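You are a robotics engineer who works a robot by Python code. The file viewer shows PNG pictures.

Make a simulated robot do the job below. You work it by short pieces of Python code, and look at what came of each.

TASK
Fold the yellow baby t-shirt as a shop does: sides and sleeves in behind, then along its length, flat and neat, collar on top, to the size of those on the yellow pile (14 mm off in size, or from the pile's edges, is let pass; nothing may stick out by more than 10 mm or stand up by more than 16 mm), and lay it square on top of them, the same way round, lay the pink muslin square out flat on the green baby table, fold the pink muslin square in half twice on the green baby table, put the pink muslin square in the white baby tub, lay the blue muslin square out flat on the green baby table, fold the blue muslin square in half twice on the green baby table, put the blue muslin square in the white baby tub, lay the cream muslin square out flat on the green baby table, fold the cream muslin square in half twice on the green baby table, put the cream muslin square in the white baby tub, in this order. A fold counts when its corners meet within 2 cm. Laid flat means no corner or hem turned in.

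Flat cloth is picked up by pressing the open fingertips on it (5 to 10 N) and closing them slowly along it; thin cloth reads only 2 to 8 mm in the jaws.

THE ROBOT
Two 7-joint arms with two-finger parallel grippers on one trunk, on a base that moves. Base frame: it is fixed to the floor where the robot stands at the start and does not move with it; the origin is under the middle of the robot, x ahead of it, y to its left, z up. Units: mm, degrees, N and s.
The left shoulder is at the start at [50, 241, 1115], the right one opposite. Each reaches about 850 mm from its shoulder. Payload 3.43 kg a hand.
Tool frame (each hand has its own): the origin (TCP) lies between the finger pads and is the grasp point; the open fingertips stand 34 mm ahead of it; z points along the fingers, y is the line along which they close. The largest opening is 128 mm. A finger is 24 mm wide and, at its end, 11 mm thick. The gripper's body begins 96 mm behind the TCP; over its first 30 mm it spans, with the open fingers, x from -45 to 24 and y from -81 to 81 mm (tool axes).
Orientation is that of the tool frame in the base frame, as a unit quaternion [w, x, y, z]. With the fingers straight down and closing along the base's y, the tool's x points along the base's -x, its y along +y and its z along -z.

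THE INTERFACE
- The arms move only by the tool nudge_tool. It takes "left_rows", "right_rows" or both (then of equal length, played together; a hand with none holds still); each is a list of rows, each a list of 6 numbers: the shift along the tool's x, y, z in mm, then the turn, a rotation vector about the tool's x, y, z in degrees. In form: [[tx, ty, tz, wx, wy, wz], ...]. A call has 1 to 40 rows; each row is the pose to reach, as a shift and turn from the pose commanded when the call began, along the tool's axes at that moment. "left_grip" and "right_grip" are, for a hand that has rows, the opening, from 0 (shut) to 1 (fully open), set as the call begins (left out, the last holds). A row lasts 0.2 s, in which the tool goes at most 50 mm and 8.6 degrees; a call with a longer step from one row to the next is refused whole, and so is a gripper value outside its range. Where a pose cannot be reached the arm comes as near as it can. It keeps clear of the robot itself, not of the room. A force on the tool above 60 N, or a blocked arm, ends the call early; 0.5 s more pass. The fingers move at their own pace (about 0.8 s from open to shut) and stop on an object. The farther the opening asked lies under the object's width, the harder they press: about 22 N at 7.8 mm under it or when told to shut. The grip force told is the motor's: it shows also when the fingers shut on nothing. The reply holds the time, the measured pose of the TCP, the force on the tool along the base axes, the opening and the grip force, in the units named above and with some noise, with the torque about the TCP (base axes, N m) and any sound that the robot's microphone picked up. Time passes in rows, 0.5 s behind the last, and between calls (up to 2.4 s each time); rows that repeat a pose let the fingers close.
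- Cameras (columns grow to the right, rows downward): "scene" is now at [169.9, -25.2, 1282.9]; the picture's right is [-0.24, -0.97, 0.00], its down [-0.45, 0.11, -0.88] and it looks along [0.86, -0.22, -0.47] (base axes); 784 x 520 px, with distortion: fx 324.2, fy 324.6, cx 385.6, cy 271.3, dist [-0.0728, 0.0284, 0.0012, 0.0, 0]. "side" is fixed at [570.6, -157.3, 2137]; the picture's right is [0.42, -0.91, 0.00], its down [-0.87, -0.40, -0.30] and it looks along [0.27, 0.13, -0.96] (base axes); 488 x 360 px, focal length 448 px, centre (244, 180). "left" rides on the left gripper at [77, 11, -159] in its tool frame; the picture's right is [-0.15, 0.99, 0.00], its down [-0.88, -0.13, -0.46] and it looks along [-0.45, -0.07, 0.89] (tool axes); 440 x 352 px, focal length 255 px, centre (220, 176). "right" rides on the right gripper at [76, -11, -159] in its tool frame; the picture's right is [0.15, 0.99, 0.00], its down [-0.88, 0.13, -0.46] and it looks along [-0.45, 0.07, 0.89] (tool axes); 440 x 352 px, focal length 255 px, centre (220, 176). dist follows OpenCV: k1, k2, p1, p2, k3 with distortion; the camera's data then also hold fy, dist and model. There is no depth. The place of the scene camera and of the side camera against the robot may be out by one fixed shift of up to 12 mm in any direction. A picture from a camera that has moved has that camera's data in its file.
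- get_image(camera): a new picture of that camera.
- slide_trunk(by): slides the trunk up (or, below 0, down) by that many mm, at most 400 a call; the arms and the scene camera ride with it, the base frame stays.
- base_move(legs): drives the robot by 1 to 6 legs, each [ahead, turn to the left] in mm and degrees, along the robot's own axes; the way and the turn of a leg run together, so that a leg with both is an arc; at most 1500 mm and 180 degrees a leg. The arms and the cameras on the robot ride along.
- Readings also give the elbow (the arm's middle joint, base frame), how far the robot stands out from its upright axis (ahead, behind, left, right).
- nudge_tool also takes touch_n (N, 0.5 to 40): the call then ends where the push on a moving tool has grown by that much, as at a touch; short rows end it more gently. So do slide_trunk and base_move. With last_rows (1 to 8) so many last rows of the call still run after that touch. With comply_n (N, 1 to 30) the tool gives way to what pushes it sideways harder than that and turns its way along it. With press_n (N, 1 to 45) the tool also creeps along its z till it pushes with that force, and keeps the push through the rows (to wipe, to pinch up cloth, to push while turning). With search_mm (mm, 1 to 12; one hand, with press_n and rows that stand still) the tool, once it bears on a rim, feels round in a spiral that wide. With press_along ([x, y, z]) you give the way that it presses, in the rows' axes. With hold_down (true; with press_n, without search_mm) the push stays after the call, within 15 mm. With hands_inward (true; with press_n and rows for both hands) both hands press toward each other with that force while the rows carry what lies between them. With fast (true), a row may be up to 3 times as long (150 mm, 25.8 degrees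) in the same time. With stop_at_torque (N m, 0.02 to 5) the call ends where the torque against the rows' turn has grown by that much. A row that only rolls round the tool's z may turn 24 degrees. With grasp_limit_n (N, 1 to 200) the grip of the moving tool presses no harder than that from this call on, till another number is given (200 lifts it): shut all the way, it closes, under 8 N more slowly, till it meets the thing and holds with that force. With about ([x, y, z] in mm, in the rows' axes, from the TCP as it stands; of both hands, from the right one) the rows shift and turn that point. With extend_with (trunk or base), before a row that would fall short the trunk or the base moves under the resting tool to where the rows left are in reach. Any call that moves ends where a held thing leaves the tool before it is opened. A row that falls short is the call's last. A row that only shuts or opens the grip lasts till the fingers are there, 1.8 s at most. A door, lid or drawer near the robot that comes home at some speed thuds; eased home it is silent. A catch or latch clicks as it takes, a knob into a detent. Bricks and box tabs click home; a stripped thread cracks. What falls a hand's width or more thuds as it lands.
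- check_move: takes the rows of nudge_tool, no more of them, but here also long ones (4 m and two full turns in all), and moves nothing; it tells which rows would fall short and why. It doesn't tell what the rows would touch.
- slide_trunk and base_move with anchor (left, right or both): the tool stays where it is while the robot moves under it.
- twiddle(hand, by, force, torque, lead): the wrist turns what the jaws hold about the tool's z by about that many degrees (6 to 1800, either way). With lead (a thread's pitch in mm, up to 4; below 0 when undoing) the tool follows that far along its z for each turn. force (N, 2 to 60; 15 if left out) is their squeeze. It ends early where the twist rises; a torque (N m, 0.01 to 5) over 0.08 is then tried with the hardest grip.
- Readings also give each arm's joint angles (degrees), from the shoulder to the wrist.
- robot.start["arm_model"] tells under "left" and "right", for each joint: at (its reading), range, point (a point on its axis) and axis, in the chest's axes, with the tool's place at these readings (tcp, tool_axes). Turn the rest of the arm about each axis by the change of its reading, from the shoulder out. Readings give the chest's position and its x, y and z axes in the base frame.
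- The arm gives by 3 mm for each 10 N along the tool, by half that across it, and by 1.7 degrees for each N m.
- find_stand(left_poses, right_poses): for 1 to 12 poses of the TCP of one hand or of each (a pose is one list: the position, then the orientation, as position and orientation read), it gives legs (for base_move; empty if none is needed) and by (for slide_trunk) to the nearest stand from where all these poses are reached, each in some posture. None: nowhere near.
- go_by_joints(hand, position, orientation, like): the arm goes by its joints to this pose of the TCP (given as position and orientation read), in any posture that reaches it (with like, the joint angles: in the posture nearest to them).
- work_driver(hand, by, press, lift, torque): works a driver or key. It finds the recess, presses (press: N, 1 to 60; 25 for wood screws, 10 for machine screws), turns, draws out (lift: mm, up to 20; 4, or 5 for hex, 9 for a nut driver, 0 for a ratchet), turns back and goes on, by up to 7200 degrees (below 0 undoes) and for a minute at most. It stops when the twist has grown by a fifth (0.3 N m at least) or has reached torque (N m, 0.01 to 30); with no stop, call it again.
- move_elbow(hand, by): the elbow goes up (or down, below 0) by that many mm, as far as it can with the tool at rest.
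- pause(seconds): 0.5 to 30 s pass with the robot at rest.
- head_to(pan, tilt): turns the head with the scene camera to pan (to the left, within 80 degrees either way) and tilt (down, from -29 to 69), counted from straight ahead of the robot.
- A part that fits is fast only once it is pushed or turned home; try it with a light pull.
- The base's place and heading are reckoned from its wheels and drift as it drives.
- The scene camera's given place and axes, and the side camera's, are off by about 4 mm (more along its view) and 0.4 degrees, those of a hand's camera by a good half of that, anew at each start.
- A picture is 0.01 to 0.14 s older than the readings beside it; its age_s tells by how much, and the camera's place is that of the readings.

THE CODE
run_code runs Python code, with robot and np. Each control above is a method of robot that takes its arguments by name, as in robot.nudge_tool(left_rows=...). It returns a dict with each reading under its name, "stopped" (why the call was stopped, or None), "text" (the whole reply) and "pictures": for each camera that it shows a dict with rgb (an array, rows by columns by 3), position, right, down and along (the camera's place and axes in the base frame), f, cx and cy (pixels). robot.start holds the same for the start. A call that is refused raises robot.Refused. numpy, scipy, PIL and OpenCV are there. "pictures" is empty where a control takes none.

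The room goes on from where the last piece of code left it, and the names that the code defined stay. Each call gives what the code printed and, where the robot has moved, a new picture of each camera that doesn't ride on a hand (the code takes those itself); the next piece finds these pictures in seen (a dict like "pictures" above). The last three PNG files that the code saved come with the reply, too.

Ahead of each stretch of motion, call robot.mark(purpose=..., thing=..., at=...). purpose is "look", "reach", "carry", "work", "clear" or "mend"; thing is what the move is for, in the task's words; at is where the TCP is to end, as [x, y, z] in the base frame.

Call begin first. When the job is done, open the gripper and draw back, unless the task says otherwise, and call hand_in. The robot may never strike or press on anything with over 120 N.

Request:
begin()

```text
The code runs in /workdir/runs/start0.
t: 0.0
left_position: [416.3, 144.8, 1279.8]
left_orientation: [0.0, -0.001, 1.0, -0.001]
left_ft_force: [0.0, 0.0, 0.0]
left_ft_torque: [0.0, 0.0, 0.0]
left_width: 128.0
left_grip_force: 0.0
left_joint angles: [159.0, 9.5, -138.0, 58.8, -22.0, 109.6, -149.4]
left_elbow: [174.0, 279.0, 1397.0]
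right_position: [370.2, -238.7, 1308.8]
right_orientation: [0.0, 0.0, 1.0, 0.0]
right_ft_force: [0.0, 0.0, 0.0]
right_ft_torque: [0.0, 0.0, 0.0]
right_width: 128.0
right_grip_force: 0.1
right_joint angles: [168.4, 20.2, -143.3, 65.1, -25.6, 115.1, -156.3]
right_elbow: [125.0, -337.0, 1401.0]
trunk travel left (down, up): [-286.0, 115.0]
robot x, y, heading: [-0.5, 0.6, 0.2]
stands out: [460.0, 280.0, 350.0, 410.0]
chest position: [-0.0, 0.0, 1115.1]
chest axes: [[1.0, 0.0, 0.0], [0.0, 1.0, 0.0], [0.0, 0.0, 1.0]]
head pan, tilt: [-14.1, 27.8]
at 0 s; pictures: scene, side
```

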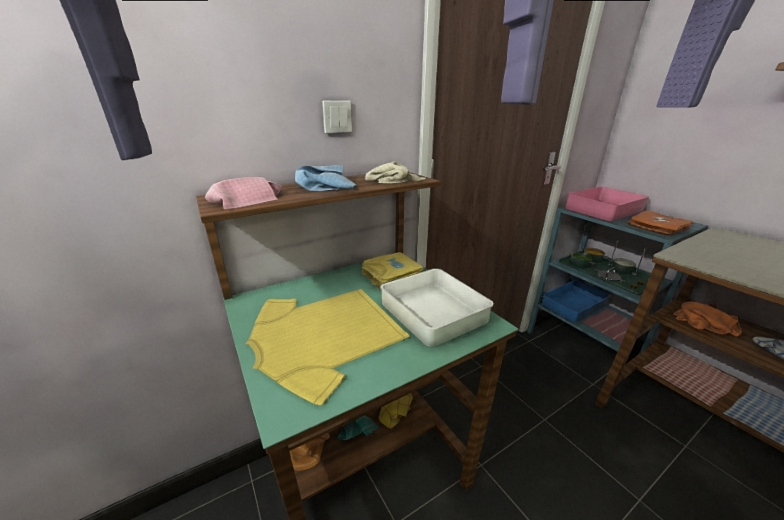

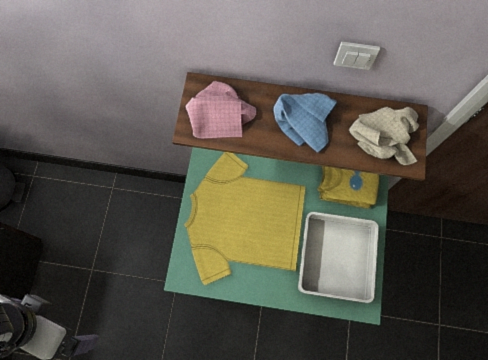

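```python
import numpy as np, cv2, json
from PIL import Image
print(robot.start.keys())
for k,v in robot.start.items():
    if k not in ('pictures','text'): print(k, v)
for c,p in robot.start['pictures'].items():
    print(c,{k:(v if k!='rgb' else v.shape) for k,v in p.items()})
def save(p,name,scale=2,crop=None):
    im=p['rgb'] if isinstance(p,dict) else p
    if crop: im=im[crop[1]:crop[3],crop[0]:crop[2]]
    im=cv2.resize(np.ascontiguousarray(im),None,fx=scale,fy=scale,interpolation=cv2.INTER_CUBIC)
    Image.fromarray(im).save(name)
P0=robot.start['pictures']
save(P0['scene'],'a.png',3,(170,130,570,480))
save(P0['side'],'b.png',4,(140,50,450,340))
print([m for m in dir(robot) if not m.startswith('_')])
```

```text
dict_keys(['stopped', 'text', 't', 'left_position', 'left_orientation', 'left_ft_force', 'left_ft_torque', 'left_width', 'left_grip_force', 'left_joint angles', 'left_elbow', 'right_position', 'right_orientation', 'right_ft_force', 'right_ft_torque', 'right_width', 'right_grip_force', 'right_joint angles', 'right_elbow', 'trunk travel left (down, up)', 'robot x, y, heading', 'stands out', 'chest position', 'chest axes', 'head pan, tilt', 'pictures', 'arm_model'])
stopped None
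t 0.0
left_position [416.3, 144.8, 1279.8]
left_orientation [0.0, -0.001, 1.0, -0.001]
left_ft_force [0.0, 0.0, 0.0]
left_ft_torque [0.0, 0.0, 0.0]
left_width 128.0
left_grip_force 0.0
left_joint angles [159.0, 9.5, -138.0, 58.8, -22.0, 109.6, -149.4]
left_elbow [174.0, 279.0, 1397.0]
right_position [370.2, -238.7, 1308.8]
right_orientation [0.0, 0.0, 1.0, 0.0]
right_ft_force [0.0, 0.0, 0.0]
right_ft_torque [0.0, 0.0, 0.0]
right_width 128.0
right_grip_force 0.1
right_joint angles [168.4, 20.2, -143.3, 65.1, -25.6, 115.1, -156.3]
right_elbow [125.0, -337.0, 1401.0]
trunk travel left (down, up) [-286.0, 115.0]
robot x, y, heading [-0.5, 0.6, 0.2]
stands out [460.0, 280.0, 350.0, 410.0]
chest position [-0.0, 0.0, 1115.1]
chest axes [[1.0, 0.0, 0.0], [0.0, 1.0, 0.0], [0.0, 0.0, 1.0]]
head pan, tilt [-14.1, 27.8]
arm_model {'left': {'at': [158.98, 9.48, -138.05, 58.77, -22.04, 109.61, -149.36], 'range': [[-66.0, 170.0], [-23.0, 147.0], [-147.0, 147.0], [2.0, 144.0], [-164.0, 164.0], [-115.0, 115.0], [-172.0, 172.0]], 'point': [[50.0, 176.8, 0.0], [50.0, 241.2, 0.0], [82.9, 256.5, 85.6], [174.4, 279.0, 282.1], [250.6, 242.8, 331.9], [416.1, 145.2, 400.7], [416.1, 145.1, 345.7]], 'axis': [[0.0, -1.0, 0.0], [-0.9334, 0.0, 0.3587], [-0.3538, -0.1647, -0.9207], [0.5801, 0.7335, -0.3542], [-0.8108, 0.4784, -0.3371], [0.5085, 0.8611, -0.001], [-0.0008, 0.0017, 1.0]], 'slides': [False, False, False, False, False, False, False], 'tcp': [416.3, 144.8, 164.7], 'tool_axes': [[-1.0, -0.0014, -0.0008], [-0.0014, 1.0, -0.0017], [0.0008, -0.0017, -1.0]]}, 'right': {'at': [168.44, 20.16, -143.31, 65.09, -25.58, 115.1, -156.34], 'range': [[-66.0, 170.0], [-23.0, 147.0], [-147.0, 147.0], [2.0, 144.0], [-164.0, 164.0], [-115.0, 115.0], [-172.0, 172.0]], 'point': [[50.0, -176.7, 0.0], [50.0, -241.1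, 0.0], [67.5, -273.2, 85.5], [124.9, -336.8, 285.9], [200.9, -312.9, 343.0], [370.1, -238.7, 429.6], [370.1, -238.7, 374.6]], 'axis': [[0.0, -1.0, 0.0], [0.9797, 0.0, -0.2004], [0.1882, -0.3446, 0.9197], [-0.53, 0.7528, 0.3905], [0.8292, 0.3635, 0.4246], [-0.4013, 0.9159, -0.0004], [0.0006, -0.0002, -1.0]], 'slides': [False, False, False, False, False, False, False], 'tcp': [370.2, -238.7, 193.6], 'tool_axes': [[-1.0, -0.0001, -0.0006], [-0.0001, 1.0, -0.0002], [0.0006, -0.0002, -1.0]]}}
scene {'position': array([ 169.9,  -25.2, 1282.9]), 'right': array([-0.2444, -0.9697,  0.    ]), 'down': array([-0.4519,  0.1139, -0.8848]), 'along': array([ 0.858 , -0.2162, -0.466 ]), 'f': 324.2, 'cx': 385.6, 'cy': 271.3, 'fy': 324.6, 'dist': array([-0.0728,  0.0284,  0.0012,  0.    ,  0.    ]), 'model': 'radial', 'age_s': 0.034, 'rgb': (520, 784, 3)}
right {'position': array([ 294.3, -249.7, 1469.6]), 'right': array([-1.463e-01,  9.892e-01,  8.000e-04]), 'down': array([0.8805, 0.1299, 0.4559]), 'along': array([ 0.4509,  0.0674, -0.89  ]), 'f': 255.1, 'cx': 220.0, 'cy': 176.0, 'age_s': 0.042, 'rgb': (352, 440, 3)}
left {'position': array([ 340.4,  156.6, 1438.3]), 'right': array([ 1.449e-01,  9.894e-01, -5.000e-04]), 'down': array([ 0.8806, -0.1287,  0.4561]), 'along': array([ 0.4512, -0.0665, -0.8899]), 'f': 255.1, 'cx': 220.0, 'cy': 176.0, 'age_s': 0.04, 'rgb': (352, 440, 3)}
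side {'position': array([ 570.6, -157.3, 2137. ]), 'right': array([ 0.4228, -0.9062,  0.    ]), 'down': array([-0.8655, -0.4039, -0.2963]), 'along': array([ 0.2685,  0.1253, -0.9551]), 'f': 448.5, 'cx': 244.0, 'cy': 180.0, 'age_s': 0.045, 'rgb': (360, 488, 3)}
['Refused', 'start']
at 0 s; pictures: a.png, b.png
```

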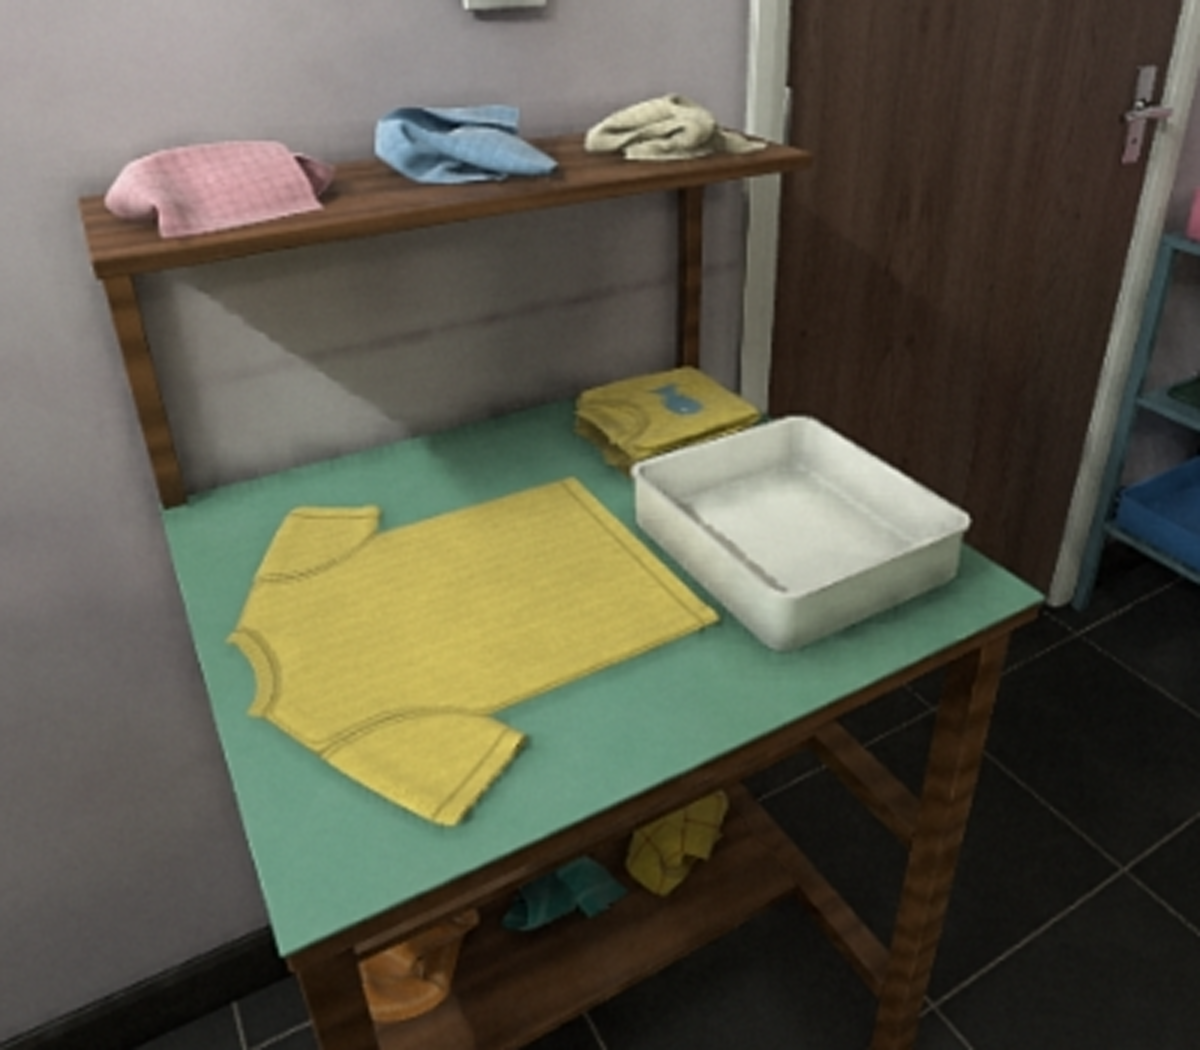

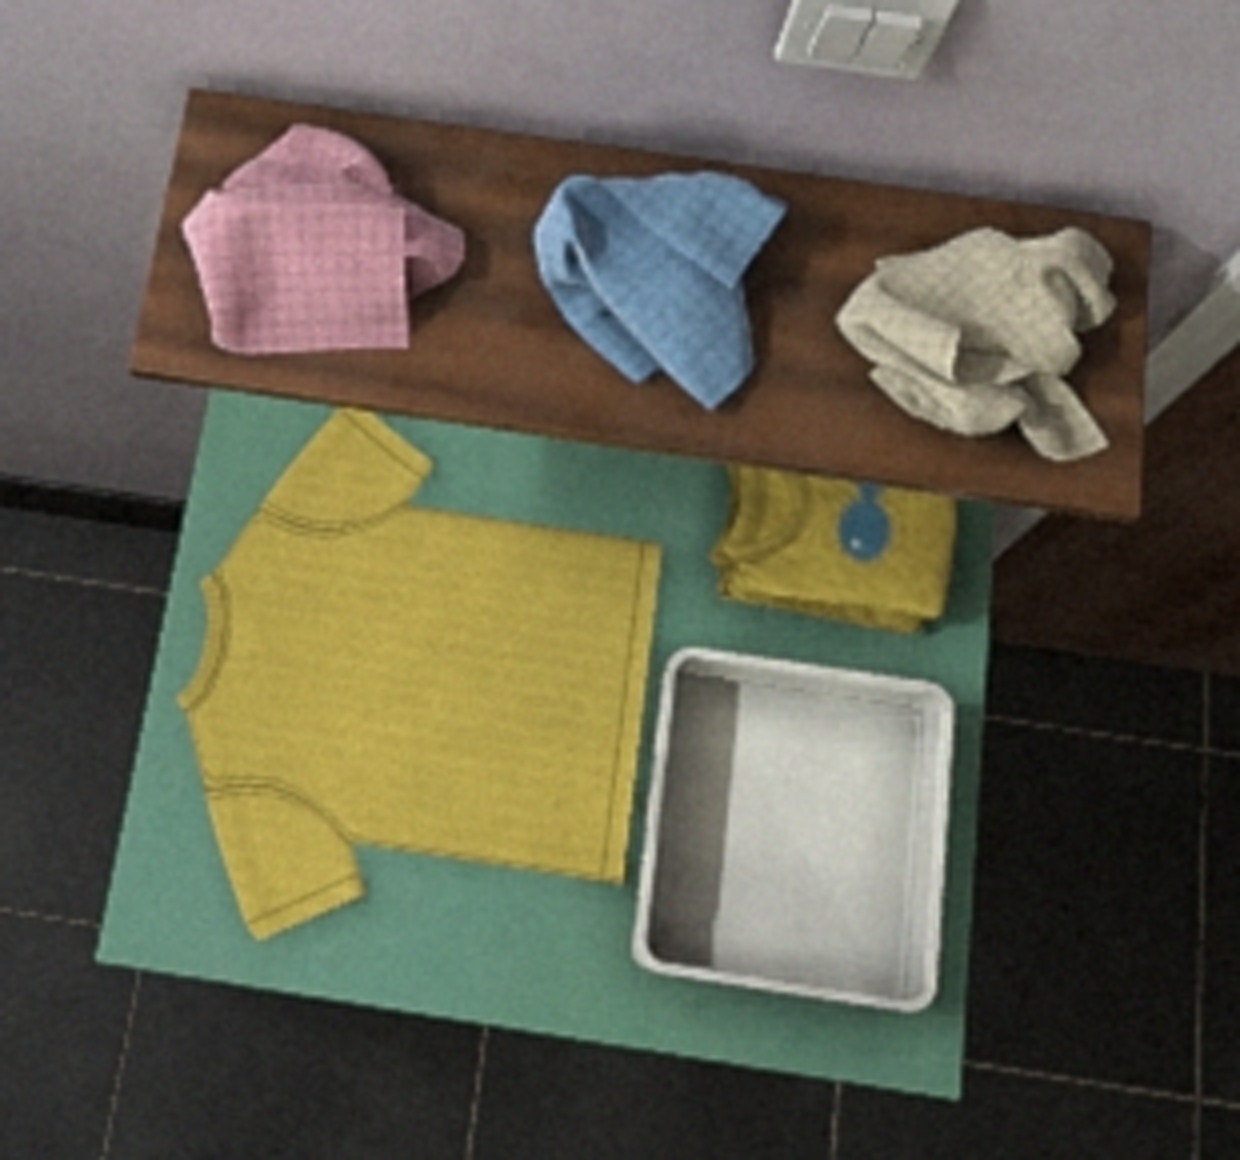

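```python
def ray(p,u,v):
    fx=p['f']; fy=p.get('fy',fx)
    x=(u-p['cx'])/fx; y=(v-p['cy'])/fy
    if 'dist' in p and p['dist'] is not None:
        K=np.array([[fx,0,p['cx']],[0,fy,p['cy']],[0,0,1.]])
        x,y=cv2.undistortPointsIter(np.array([[[u,v]]],float),K,np.array(p['dist'],float),None,None,(cv2.TERM_CRITERIA_COUNT|cv2.TERM_CRITERIA_EPS,50,1e-9))[0,0]
    d=np.array(p['right'])*x+np.array(p['down'])*y+np.array(p['along'])
    return np.array(p['position'],float), d/np.linalg.norm(d)
def proj(p,X):
    X=np.atleast_2d(np.array(X,float))-np.array(p['position'])
    z=X@np.array(p['along']); x=X@np.array(p['right'])/z; y=X@np.array(p['down'])/z
    if 'dist' in p and p['dist'] is not None:
        k1,k2,p1,p2,k3=p['dist']; r2=x*x+y*y; rad=1+k1*r2+k2*r2*r2+k3*r2**3
        x,y=x*rad+2*p1*x*y+p2*(r2+2*x*x), y*rad+p1*(r2+2*y*y)+2*p2*x*y
    return np.c_[x*p['f']+p['cx'], y*p.get('fy',p['f'])+p['cy']]
def onz(p,u,v,z):
    o,d=ray(p,u,v); return o+d*(z-o[2])/d[2]
def tri(*rs):
    A=np.zeros((3,3));b=np.zeros(3)
    for o,d in rs:
        M=np.eye(3)-np.outer(d,d);A+=M;b+=M@o
    X=np.linalg.solve(A,b)
    e=[np.linalg.norm(np.cross(X-o,d)) for o,d in rs]
    return X,np.round(e,1)
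np.set_printoptions(precision=1,suppress=True,linewidth=160)
pairs={'tab FL':((281,955),(97,960)),'tab FR':((1044,598),(960,1099)),
'shelf FL':((95,263),(131,372)),'shelf FR':((812,152),(1140,518)),'shelf BL':((79,198),(190,88)),
'hem near':((719,619),(622,883)),'hem far':((574,477),(661,546)),
'sl near out':((452,826),(260,940)),'sl near in':((527,738),(365,893)),'sl far in':((379,508),(434,466)),
'collar near':((250,713),(180,701)),'collar far':((229,639),(203,582)),
'fish eye':((684,409),(856,543)),'pile nr':((761,415),(942,617)),'pink c':((324,207),(408,347)),'blue c':((557,168),(712,408))}
for k,(a,b) in pairs.items():
    X,e=tri(ray(P0['scene'],170+a[0]/3,130+a[1]/3),ray(P0['side'],140+b[0]/4,50+b[1]/4))
    print(k,X,e)
save(P0['left'],'a.png',2);save(P0['right'],'b.png',2)
```

```text
tab FL [545.3  93.2 767.1] [0.8 0.8]
tab FR [ 725.2 -519.9  766.8] [2.8 2.8]
shelf FL [ 882.   190.  1073.7] [1.5 1.5]
shelf FR [1060.  -420.  1078.2] [3.6 3.6]
shelf BL [1080.   249.5 1074.1] [1.7 1.7]
hem near [ 761.8 -236.9  773.8] [1.8 1.8]
hem far [1017.4 -162.7  771. ] [0.8 0.8]
sl near out [609.6  -9.6 771. ] [1.7 1.7]
sl near in [673.6 -66.2 770.9] [1. 1.]
sl far in [1001.4   30.5  773.4] [2.7 2.7]
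collar near [744.6 127.  771.1] [1.7 1.7]
collar far [837.5 153.7 769.2] [0.8 0.8]
fish eye [1072.9 -296.9  805. ] [2.4 2.4]
pile nr [1047.6 -377.5  800.1] [3.3 3.3]
pink c [ 970.9   37.2 1077.8] [2. 2.]
blue c [1009.9 -156.3 1088.1] [0.1 0.1]
at 0 s; pictures: a.png, b.png
```

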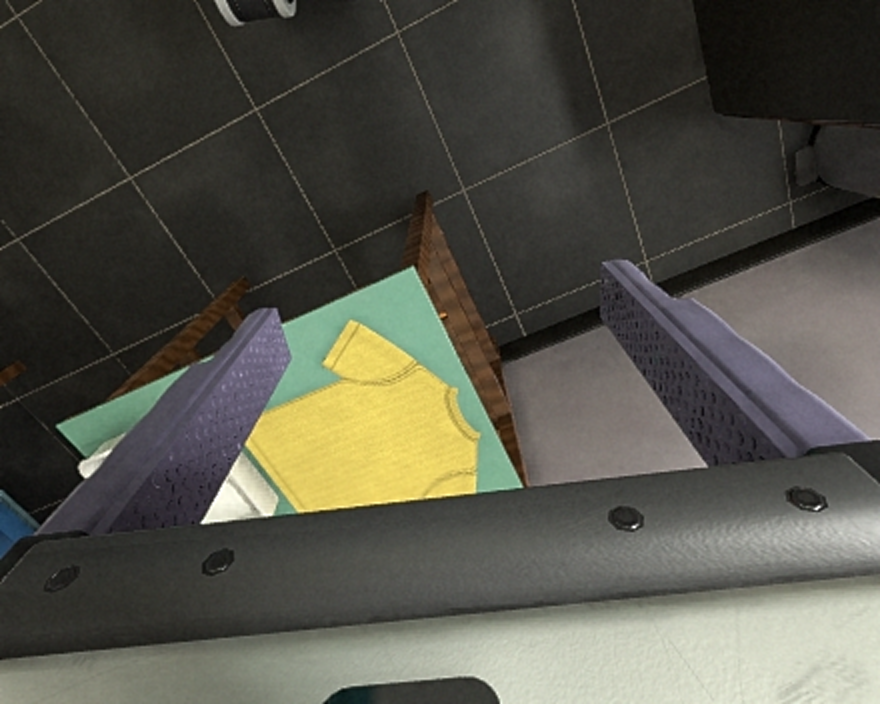

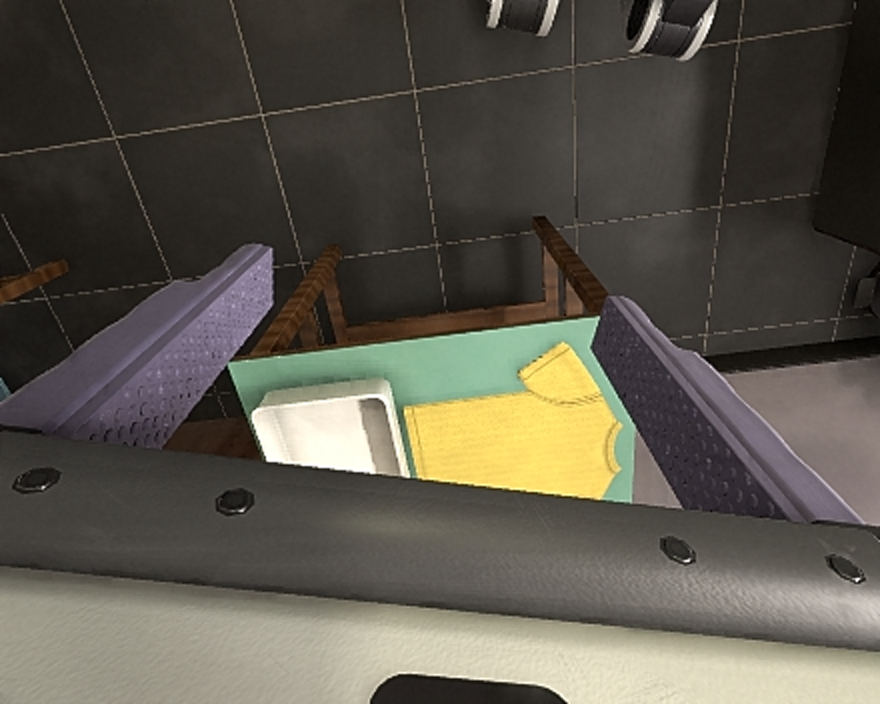

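```python
TH=np.radians(16.35); O=np.array([545.3,93.2,0.])
def setT(O_,th):
    global O,TH,EA,EB,RT
    O=np.array([O_[0],O_[1],0.]);TH=th
    EA=np.array([np.cos(TH),np.sin(TH),0]);EB=np.array([-np.sin(TH),np.cos(TH),0]);RT=np.c_[EA,EB,[0,0,1]]
setT(O,TH)
def W(p): return np.array(p,float)@RT.T+O   # table frame (a ahead, b left, z) -> base
def T(p): return (np.array(p,float)-O)@RT
def rect(p,z,a0=-30,a1=600,b0=-680,b1=40,s=1.6,name=None,grid=50,marks=None):
    H=int((a1-a0)*s);Wd=int((b1-b0)*s)
    A,B=np.meshgrid(a1-(np.arange(H)+.5)/s,b1-(np.arange(Wd)+.5)/s,indexing='ij')
    X=W(np.c_[A.ravel(),B.ravel(),np.full(A.size,z)])
    uv=proj(p,X)-0.5
    bad=((X-p['position'])@np.array(p['along']))<=1
    uv[bad]=-100
    im=cv2.remap(np.ascontiguousarray(p['rgb']),uv[:,0].reshape(H,Wd).astype(np.float32),uv[:,1].reshape(H,Wd).astype(np.float32),cv2.INTER_CUBIC)
    if grid:
        ov=im.copy()
        for a in range(int(np.ceil(a0/grid))*grid,int(a1)+1,grid):
            y=int(round((a1-a)*s)); cv2.line(ov,(0,y),(Wd,y),(255,255,255),1)
        for b in range(int(np.ceil(b0/grid))*grid,int(b1)+1,grid):
            x=int(round((b1-b)*s)); cv2.line(ov,(x,0),(x,H),(255,255,255),1)
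        im=cv2.addWeighted(ov,.3,im,.7,0)
        for a in range(int(np.ceil(a0/grid))*grid,int(a1)+1,grid):
            y=int(round((a1-a)*s)); cv2.putText(im,str(a),(2,y-2),0,.45,(255,0,0),1,cv2.LINE_AA)
        for b in range(int(np.ceil(b0/grid))*grid,int(b1)+1,grid):
            x=int(round((b1-b)*s)); cv2.putText(im,str(b),(x+2,12),0,.45,(255,0,0),1,cv2.LINE_AA)
    if marks:
        for m in marks: cv2.drawMarker(im,(int((b1-m[1])*s),int((a1-m[0])*s)),(255,0,255),cv2.MARKER_CROSS,12,1)
    if name: Image.fromarray(im).save(name)
    return im
def avg(cam,n=6):
    ps=[robot.get_image(camera=cam)['pictures'][cam] for i in range(n)]
    p=dict(ps[-1]); p['rgb']=np.mean([q['rgb'].astype(float) for q in ps],0).round().astype(np.uint8); return p
r=robot.get_image(camera='side'); print(r['text']); print(r.keys())
S0=avg('side'); C0=avg('scene')
rect(S0,770,name='a.png'); rect(C0,770,name='b.png'); rect(C0,803,a0=330,a1=580,b0=-660,b1=-400,s=4,name='c.png',grid=20);
```

```text
taken
dict_keys(['stopped', 'text', 'taken', 'pictures'])
at 0 s; pictures: a.png, b.png, c.png
```

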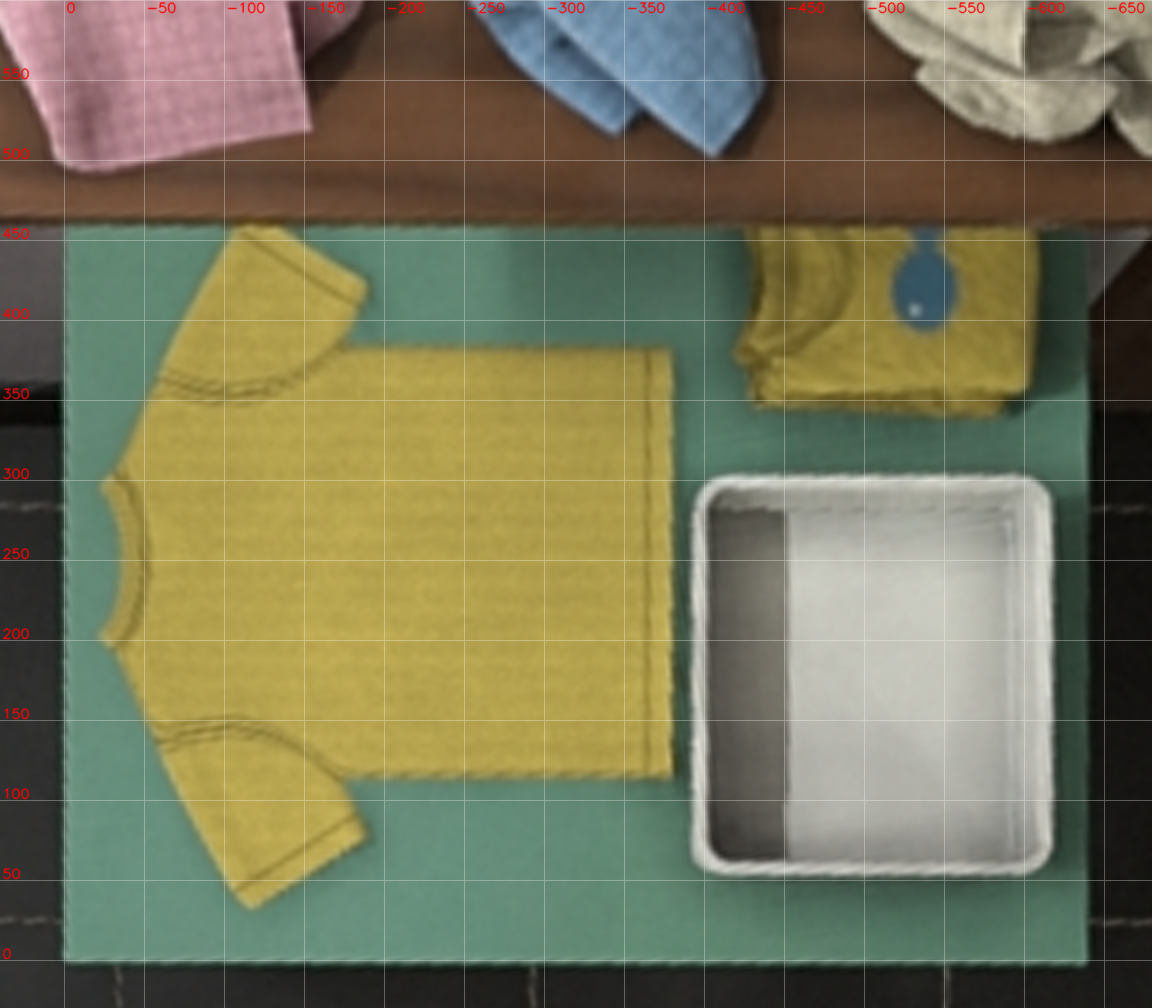

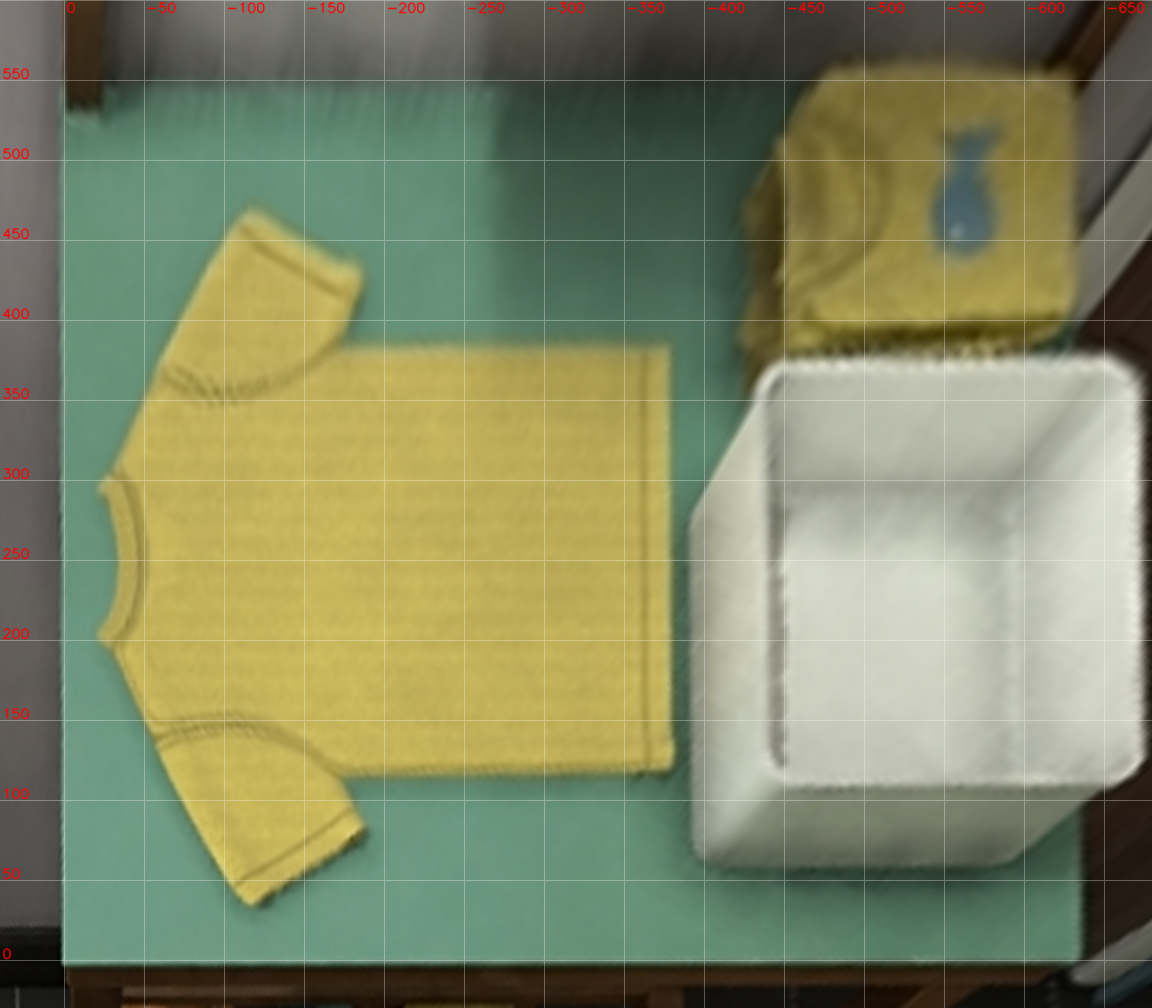

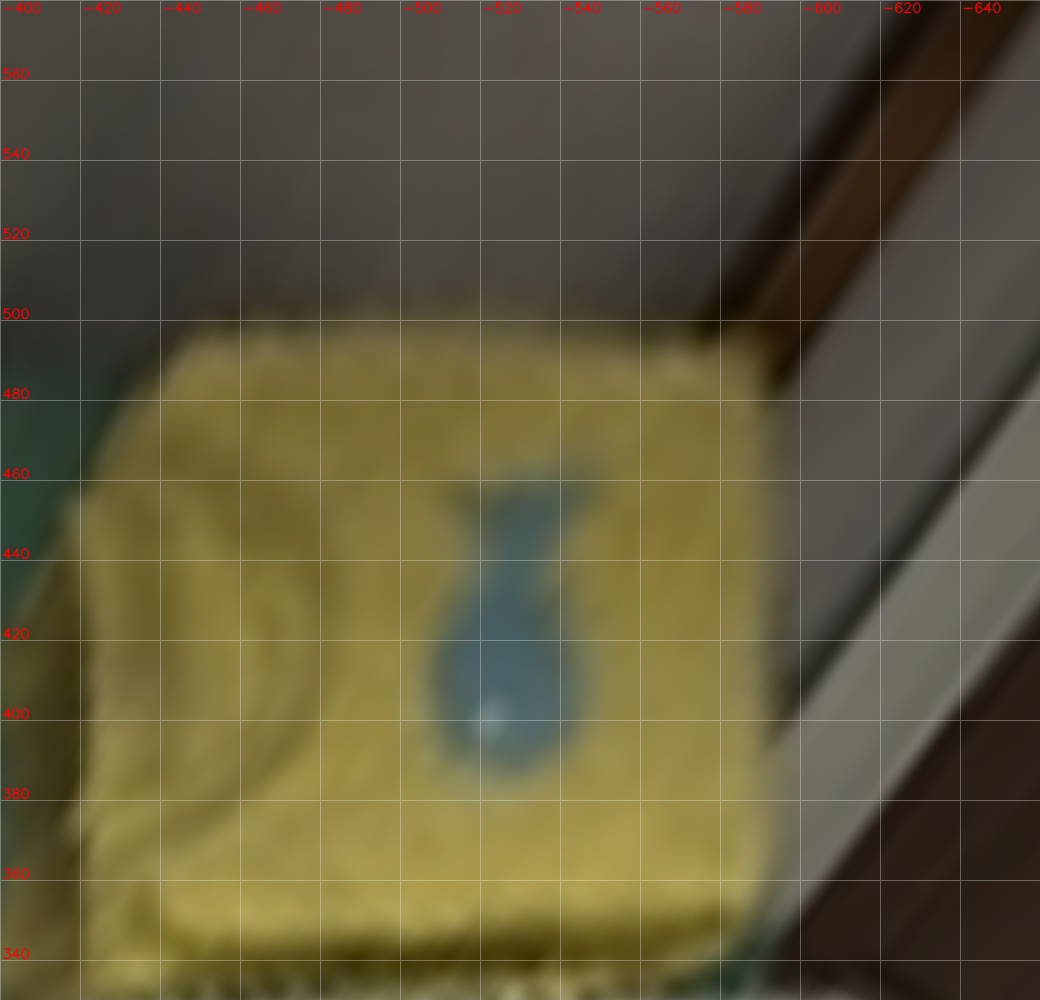

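```python
from scipy.spatial.transform import Rotation as Ro, Slerp
from scipy.optimize import least_squares
AM=robot.start['arm_model']
def fk(h,q,full=False):
    m=AM[h]; R=np.eye(3); t=np.zeros(3); pts=[]
    for i in range(7):
        p=np.array(m['point'][i]); ax=np.array(m['axis'][i]); ax=ax/np.linalg.norm(ax)
        pts.append(R@p+t)
        Ri=Ro.from_rotvec(ax*np.radians(q[i]-m['at'][i])).as_matrix()
        t=R@(p-Ri@p)+t; R=R@Ri
    P=R@np.array(m['tcp'])+t; A=R@np.array(m['tool_axes']).T
    return (P,A,np.array(pts)) if full else (P,A)
for h in ('left','right'):
    P,A,pts=fk(h,[0,0,0,0,0,0,0],True); print(h,P,'\n',A.round(2),'\n',pts)
# wheels in right image
for u,v in [(262,17),(335,28),(320,20),(355,12)]:
    print(onz(P0['right'],u,v,0),onz(P0['right'],u,v,80))
print(onz(P0['left'],128,12,0),onz(P0['left'],128,12,80))
save(S0,'a.png',5,(0,200,200,360))
print(T([0,0,0]))
```

```text
left [  50.1  241.1 -845.9] 
 [[-1. -0.  0.]
 [-0.  1. -0.]
 [-0. -0. -1.]] 
 [[  50.   176.8    0. ]
 [  50.   241.2    0. ]
 [  50.   241.2  -93. ]
 [  70.1  241.2 -310. ]
 [  50.   241.2 -405.9]
 [  50.   241.1 -609.9]
 [  50.1  241.1 -664.9]]
right [  49.9 -241.1 -846. ] 
 [[-1. -0. -0.]
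 [-0.  1.  0.]
 [ 0.  0. -1.]] 
 [[  50.  -176.7    0. ]
 [  50.  -241.1    0. ]
 [  50.  -241.2  -93. ]
 [  70.  -241.1 -310. ]
 [  49.9 -241.1 -406. ]
 [  49.9 -241.1 -610. ]
 [  49.9 -241.1 -665. ]]
[141.6 -62.8   0. ] [149.9 -73.   80. ]
[134. 308.   0.] [142.7 277.6  80. ]
[112.1 222.9   0. ] [122.  197.1  80. ]
[ 55.  380.8   0. ] [ 68.  346.5  80. ]
[ 137.1 -257.5    0. ] [ 148.4 -234.5   80. ]
[-549.5   64.1    0. ]
at 0 s; pictures: a.png
```

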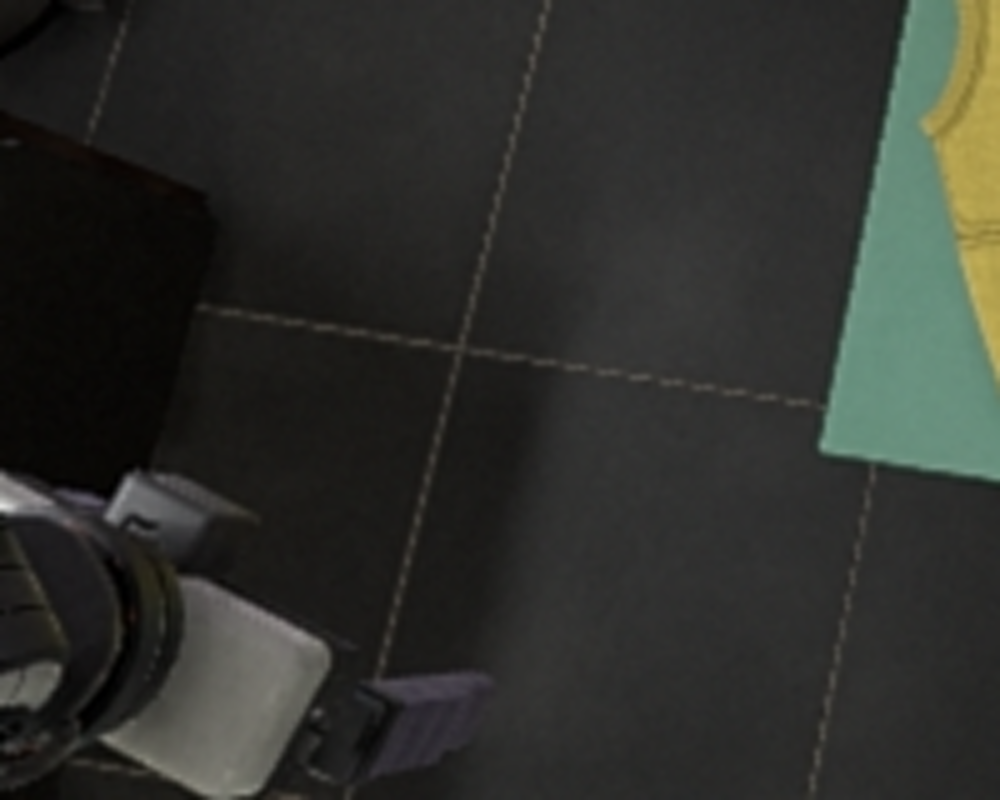

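```python
def Rtool(tilt,az=0,roll=0):
    # table frame: tilt from vertical, fingers leaning toward azimuth az (0 = away from robot, + = to the left); roll about tool z
    R0=np.array([[-1,0,0],[0,1,0],[0,0,-1.]])
    return Ro.from_euler('z',az,degrees=True).as_matrix()@Ro.from_euler('y',-tilt,degrees=True).as_matrix()@R0@Ro.from_euler('z',roll,degrees=True).as_matrix()
def quat(R):
    q=Ro.from_matrix(R).as_quat(); return [float(q[3]),float(q[0]),float(q[1]),float(q[2])]
def qmat(q): return Ro.from_quat([q[1],q[2],q[3],q[0]]).as_matrix()
def ik(h,P,R,q0=None,n=12,seed=0):
    rg=np.array(AM[h]['range']); rs=np.random.RandomState(seed); out=[]
    mid=rg.mean(1); half=(rg[:,1]-rg[:,0])/2
    for i in range(n):
        s=np.clip(q0,rg[:,0]+1,rg[:,1]-1) if (q0 is not None and i==0) else rs.uniform(rg[:,0]+5,rg[:,1]-5)
        def f(q):
            p,A=fk(h,q); return np.r_[p-P,200*Ro.from_matrix(A@R.T).as_rotvec(),0.6*((q-mid)/half)**3]
        r=least_squares(f,s,bounds=(rg[:,0],rg[:,1]),max_nfev=60)
        out.append((np.linalg.norm(r.fun[:6]),np.linalg.norm(r.fun[6:]),r.x))
    out.sort(key=lambda o:o[0]+o[1]); return out[0]
ZT=768.
def tcp_from_tip(tip,R): return np.array(tip,float)-34*R[:,2]
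keys=[('left',(40,-118,ZT),Rtool(20)),('left',(310,-118,ZT+10),Rtool(25)),('left',(460,-118,ZT),Rtool(42)),('left',(190,-118,ZT),Rtool(50)),
('right',(120,-370,ZT),Rtool(0)),('right',(378,-370,ZT),Rtool(35)),('right',(421,-595,815),Rtool(58)),('right',(421,-480,930),Rtool(65)),
('left',(400,-140,1080),Rtool(30)),('right',(400,-590,1080),Rtool(30))]
for base in [(-280,-240,1115),(-280,-240,1050)]:
    print(base)
    for h,tip,R in keys:
        e,c,q=ik(h,tcp_from_tip(tip,R)-np.array(base),R,q0=[40,30,0,70,0,0,0],n=3)
        print(h,tip,round(e,1),q.round(0),fk(h,q,True)[2][3]+base)
```

```text
(-280, -240, 1115)
left (40, -118, 768.0) 0.0 [  55.   38.  -83.  143.   40. -105.   95.] [-18.7 176.2 969.4]
left (310, -118, 778.0) 0.0 [ 50.  21. -51.  92.  32. -93.  48.] [  4.7  97.1 935.5]
left (460, -118, 768.0) 0.0 [ 58.  13. -58.  62.  24. -62.  45.] [ 34.6  56.6 962.1]
left (190, -118, 768.0) 0.0 [ -1.  13. -36. 129. -20. -80.  36.] [-219.9   60.8  810.3]
right (120, -370, 768.0) 0.0 [  60.   35.  -70.  112.   68. -101.   71.] [   3.6 -643.   989.6]
right (378, -370, 768.0) 0.0 [ 48.  18. -49.  83.  22. -79.  43.] [   1.9 -563.4  925.3]
right (421, -595, 815) 0.0 [ 35.  46. -36.  89.  26. -43.  35.] [ -90.1 -697.6  941.6]
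right (421, -480, 930) 0.0 [ 42.  36. -37. 103.  13. -63.  43.] [ -44.2 -652.8  934.7]
left (400, -140, 1080) 0.0 [102.  12. -70.  59.  67. -94.  42.] [  68.6   48.6 1186.3]
right (400, -590, 1080) 0.0 [  91.   35.  -46.   62.   56. -100.   14.] [  31.8 -647.4 1132.9]
(-280, -240, 1050)
left (40, -118, 768.0) 7.5 [  89.   36.  -97.  144. -114.   93.  -71.] [  33.9  165.  1044.2]
left (310, -118, 778.0) 0.0 [  95.   30. -101.   95. -110.   71. -110.] [  47.5  139.4 1068.5]
left (460, -118, 768.0) 0.0 [ 63.  15. -57.  68.  28. -69.  44.] [ 45.9  66.  922.9]
left (190, -118, 768.0) 0.0 [  6.   9. -34. 136. -18. -93.  30.] [-182.7   38.1  745.2]
right (120, -370, 768.0) 0.0 [ 114.   32. -120.  114.  -77.   67. -106.] [  22.7 -631.3 1150.5]
right (378, -370, 768.0) 0.0 [ 55.  19. -49.  87.  27. -87.  44.] [  21.1 -569.4  889.8]
right (421, -595, 815) 0.0 [ 40.  49. -34.  94.  32. -52.  32.] [ -80.5 -706.3  896.8]
right (421, -480, 930) 0.0 [ 51.  37. -38. 104.  20. -70.  41.] [ -21.  -657.2  902.4]
left (400, -140, 1080) 0.0 [113.   7. -76.  45.  76. -94.  36.] [  54.1   22.3 1173.7]
right (400, -590, 1080) 0.0 [ 103.   30.  -50.   49.   58. -102.   10.] [  35.9 -624.6 1122.1]
at 0 s; pictures: none, as the robot has not moved
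```

```python
ST=dict(robot.start)
def upd(r,show=True):
    for k,v in r.items():
        if k not in('pictures',): ST[k]=v
    if r.get('stopped'): print('STOPPED:',r['stopped'])
    return r
tgt=W([-310,-230,0]); d=tgt[:2]-np.array([-0.5,0.6]); hd=np.degrees(np.arctan2(d[1],d[0])); print(d,hd)
robot.mark(purpose='reach',thing='yellow baby t-shirt',at=[float(x) for x in W([106,-85,1280])])
r=upd(robot.base_move(legs=[[0,float(hd-0.2)],[float(np.linalg.norm(d)),0],[0,float(16.35-hd)]])); print(r['text'])
r=upd(robot.head_to(pan=0,tilt=45)); print(r['text'])
```

```text
[ 313.1 -215.4] -34.523553496562094
t: 6.4
left_position: [673.7, 46.7, 1279.7]
left_orientation: [0.001, -0.141, 0.99, -0.001]
left_ft_force: [0.2, -1.0, 0.4]
left_ft_torque: [0.26, 0.14, 0.09]
left_width: 128.0
left_grip_force: 0.1
left_joint angles: [158.9, 9.6, -137.8, 58.9, -22.2, 109.6, -149.2]
left_elbow: [404.0, 109.0, 1397.0]
right_position: [736.8, -333.9, 1308.7]
right_orientation: [0.0, -0.141, 0.99, 0.0]
right_ft_force: [-0.7, 0.0, 0.0]
right_ft_torque: [0.02, -0.08, 0.09]
right_width: 128.0
right_grip_force: 0.0
right_joint angles: [168.2, 20.2, -143.0, 65.0, -25.8, 115.2, -156.2]
right_elbow: [529.0, -496.0, 1401.0]
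trunk travel left (down, up): [-286.0, 115.0]
robot x, y, heading: [314.5, -207.6, 16.4]
stands out: [460.0, 280.0, 350.0, 410.0]
chest position: [314.3, -207.8, 1115.1]
chest axes: [[0.9605, 0.2782, 0.0], [-0.2782, 0.9605, 0.0002], [0.0, -0.0002, 1.0]]
head pan, tilt: [-14.1, 27.8]
t: 7.6
left_position: [673.6, 47.2, 1279.6]
left_orientation: [0.0, -0.142, 0.99, -0.001]
left_ft_force: [0.1, -0.9, 0.4]
left_ft_torque: [0.25, 0.11, 0.09]
left_width: 128.0
left_grip_force: 0.0
left_joint angles: [158.9, 9.6, -137.8, 58.9, -22.2, 109.6, -149.2]
left_elbow: [404.0, 109.0, 1397.0]
right_position: [736.8, -333.5, 1308.8]
right_orientation: [0.0, -0.141, 0.99, 0.0]
right_ft_force: [-0.6, -0.3, 0.0]
right_ft_torque: [0.07, -0.07, 0.09]
right_width: 128.0
right_grip_force: 0.2
right_joint angles: [168.2, 20.2, -143.0, 65.0, -25.7, 115.2, -156.2]
right_elbow: [529.0, -496.0, 1401.0]
trunk travel left (down, up): [-286.0, 115.0]
robot x, y, heading: [314.5, -207.6, 16.4]
stands out: [460.0, 280.0, 350.0, 410.0]
chest position: [314.3, -207.6, 1115.1]
chest axes: [[0.9604, 0.2786, 0.0], [-0.2786, 0.9604, 0.0], [0.0, 0.0, 1.0]]
head pan, tilt: [0.0, 45.0]
at 8 s; pictures: scene, side
```

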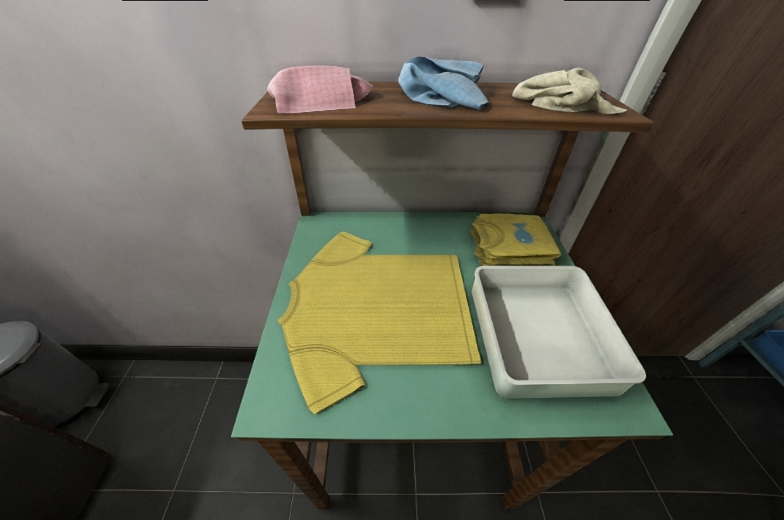

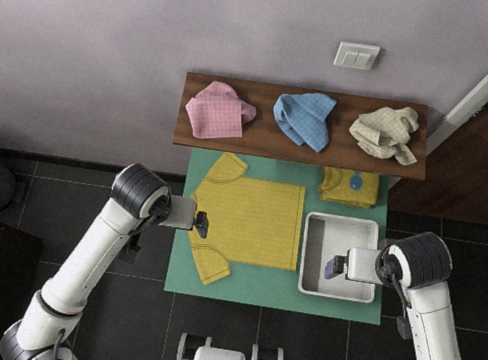

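```python
C1=avg('scene');S1=avg('side');L1=avg('left',3);R1=avg('right',3)
print({k:v for k,v in C1.items() if k!='rgb'})
save(C1,'a.png',3,(220,180,690,450))
Image.fromarray(np.hstack([cv2.resize(L1['rgb'],None,fx=2,fy=2,interpolation=cv2.INTER_CUBIC),cv2.resize(R1['rgb'],None,fx=2,fy=2,interpolation=cv2.INTER_CUBIC)])).save('b.png')
rect(C1,770,name='c.png');
```

```text
{'position': array([ 468.7, -162.9, 1253.6]), 'right': array([ 0.3, -1. ,  0. ]), 'down': array([-0.7, -0.2, -0.7]), 'along': array([ 0.7,  0.2, -0.7]), 'f': 324.2, 'cx': 385.6, 'cy': 271.3, 'fy': 324.6, 'dist': array([-0.1,  0. ,  0. ,  0. ,  0. ]), 'model': 'radial', 'age_s': 0.031}
at 8 s; pictures: a.png, b.png, c.png
```

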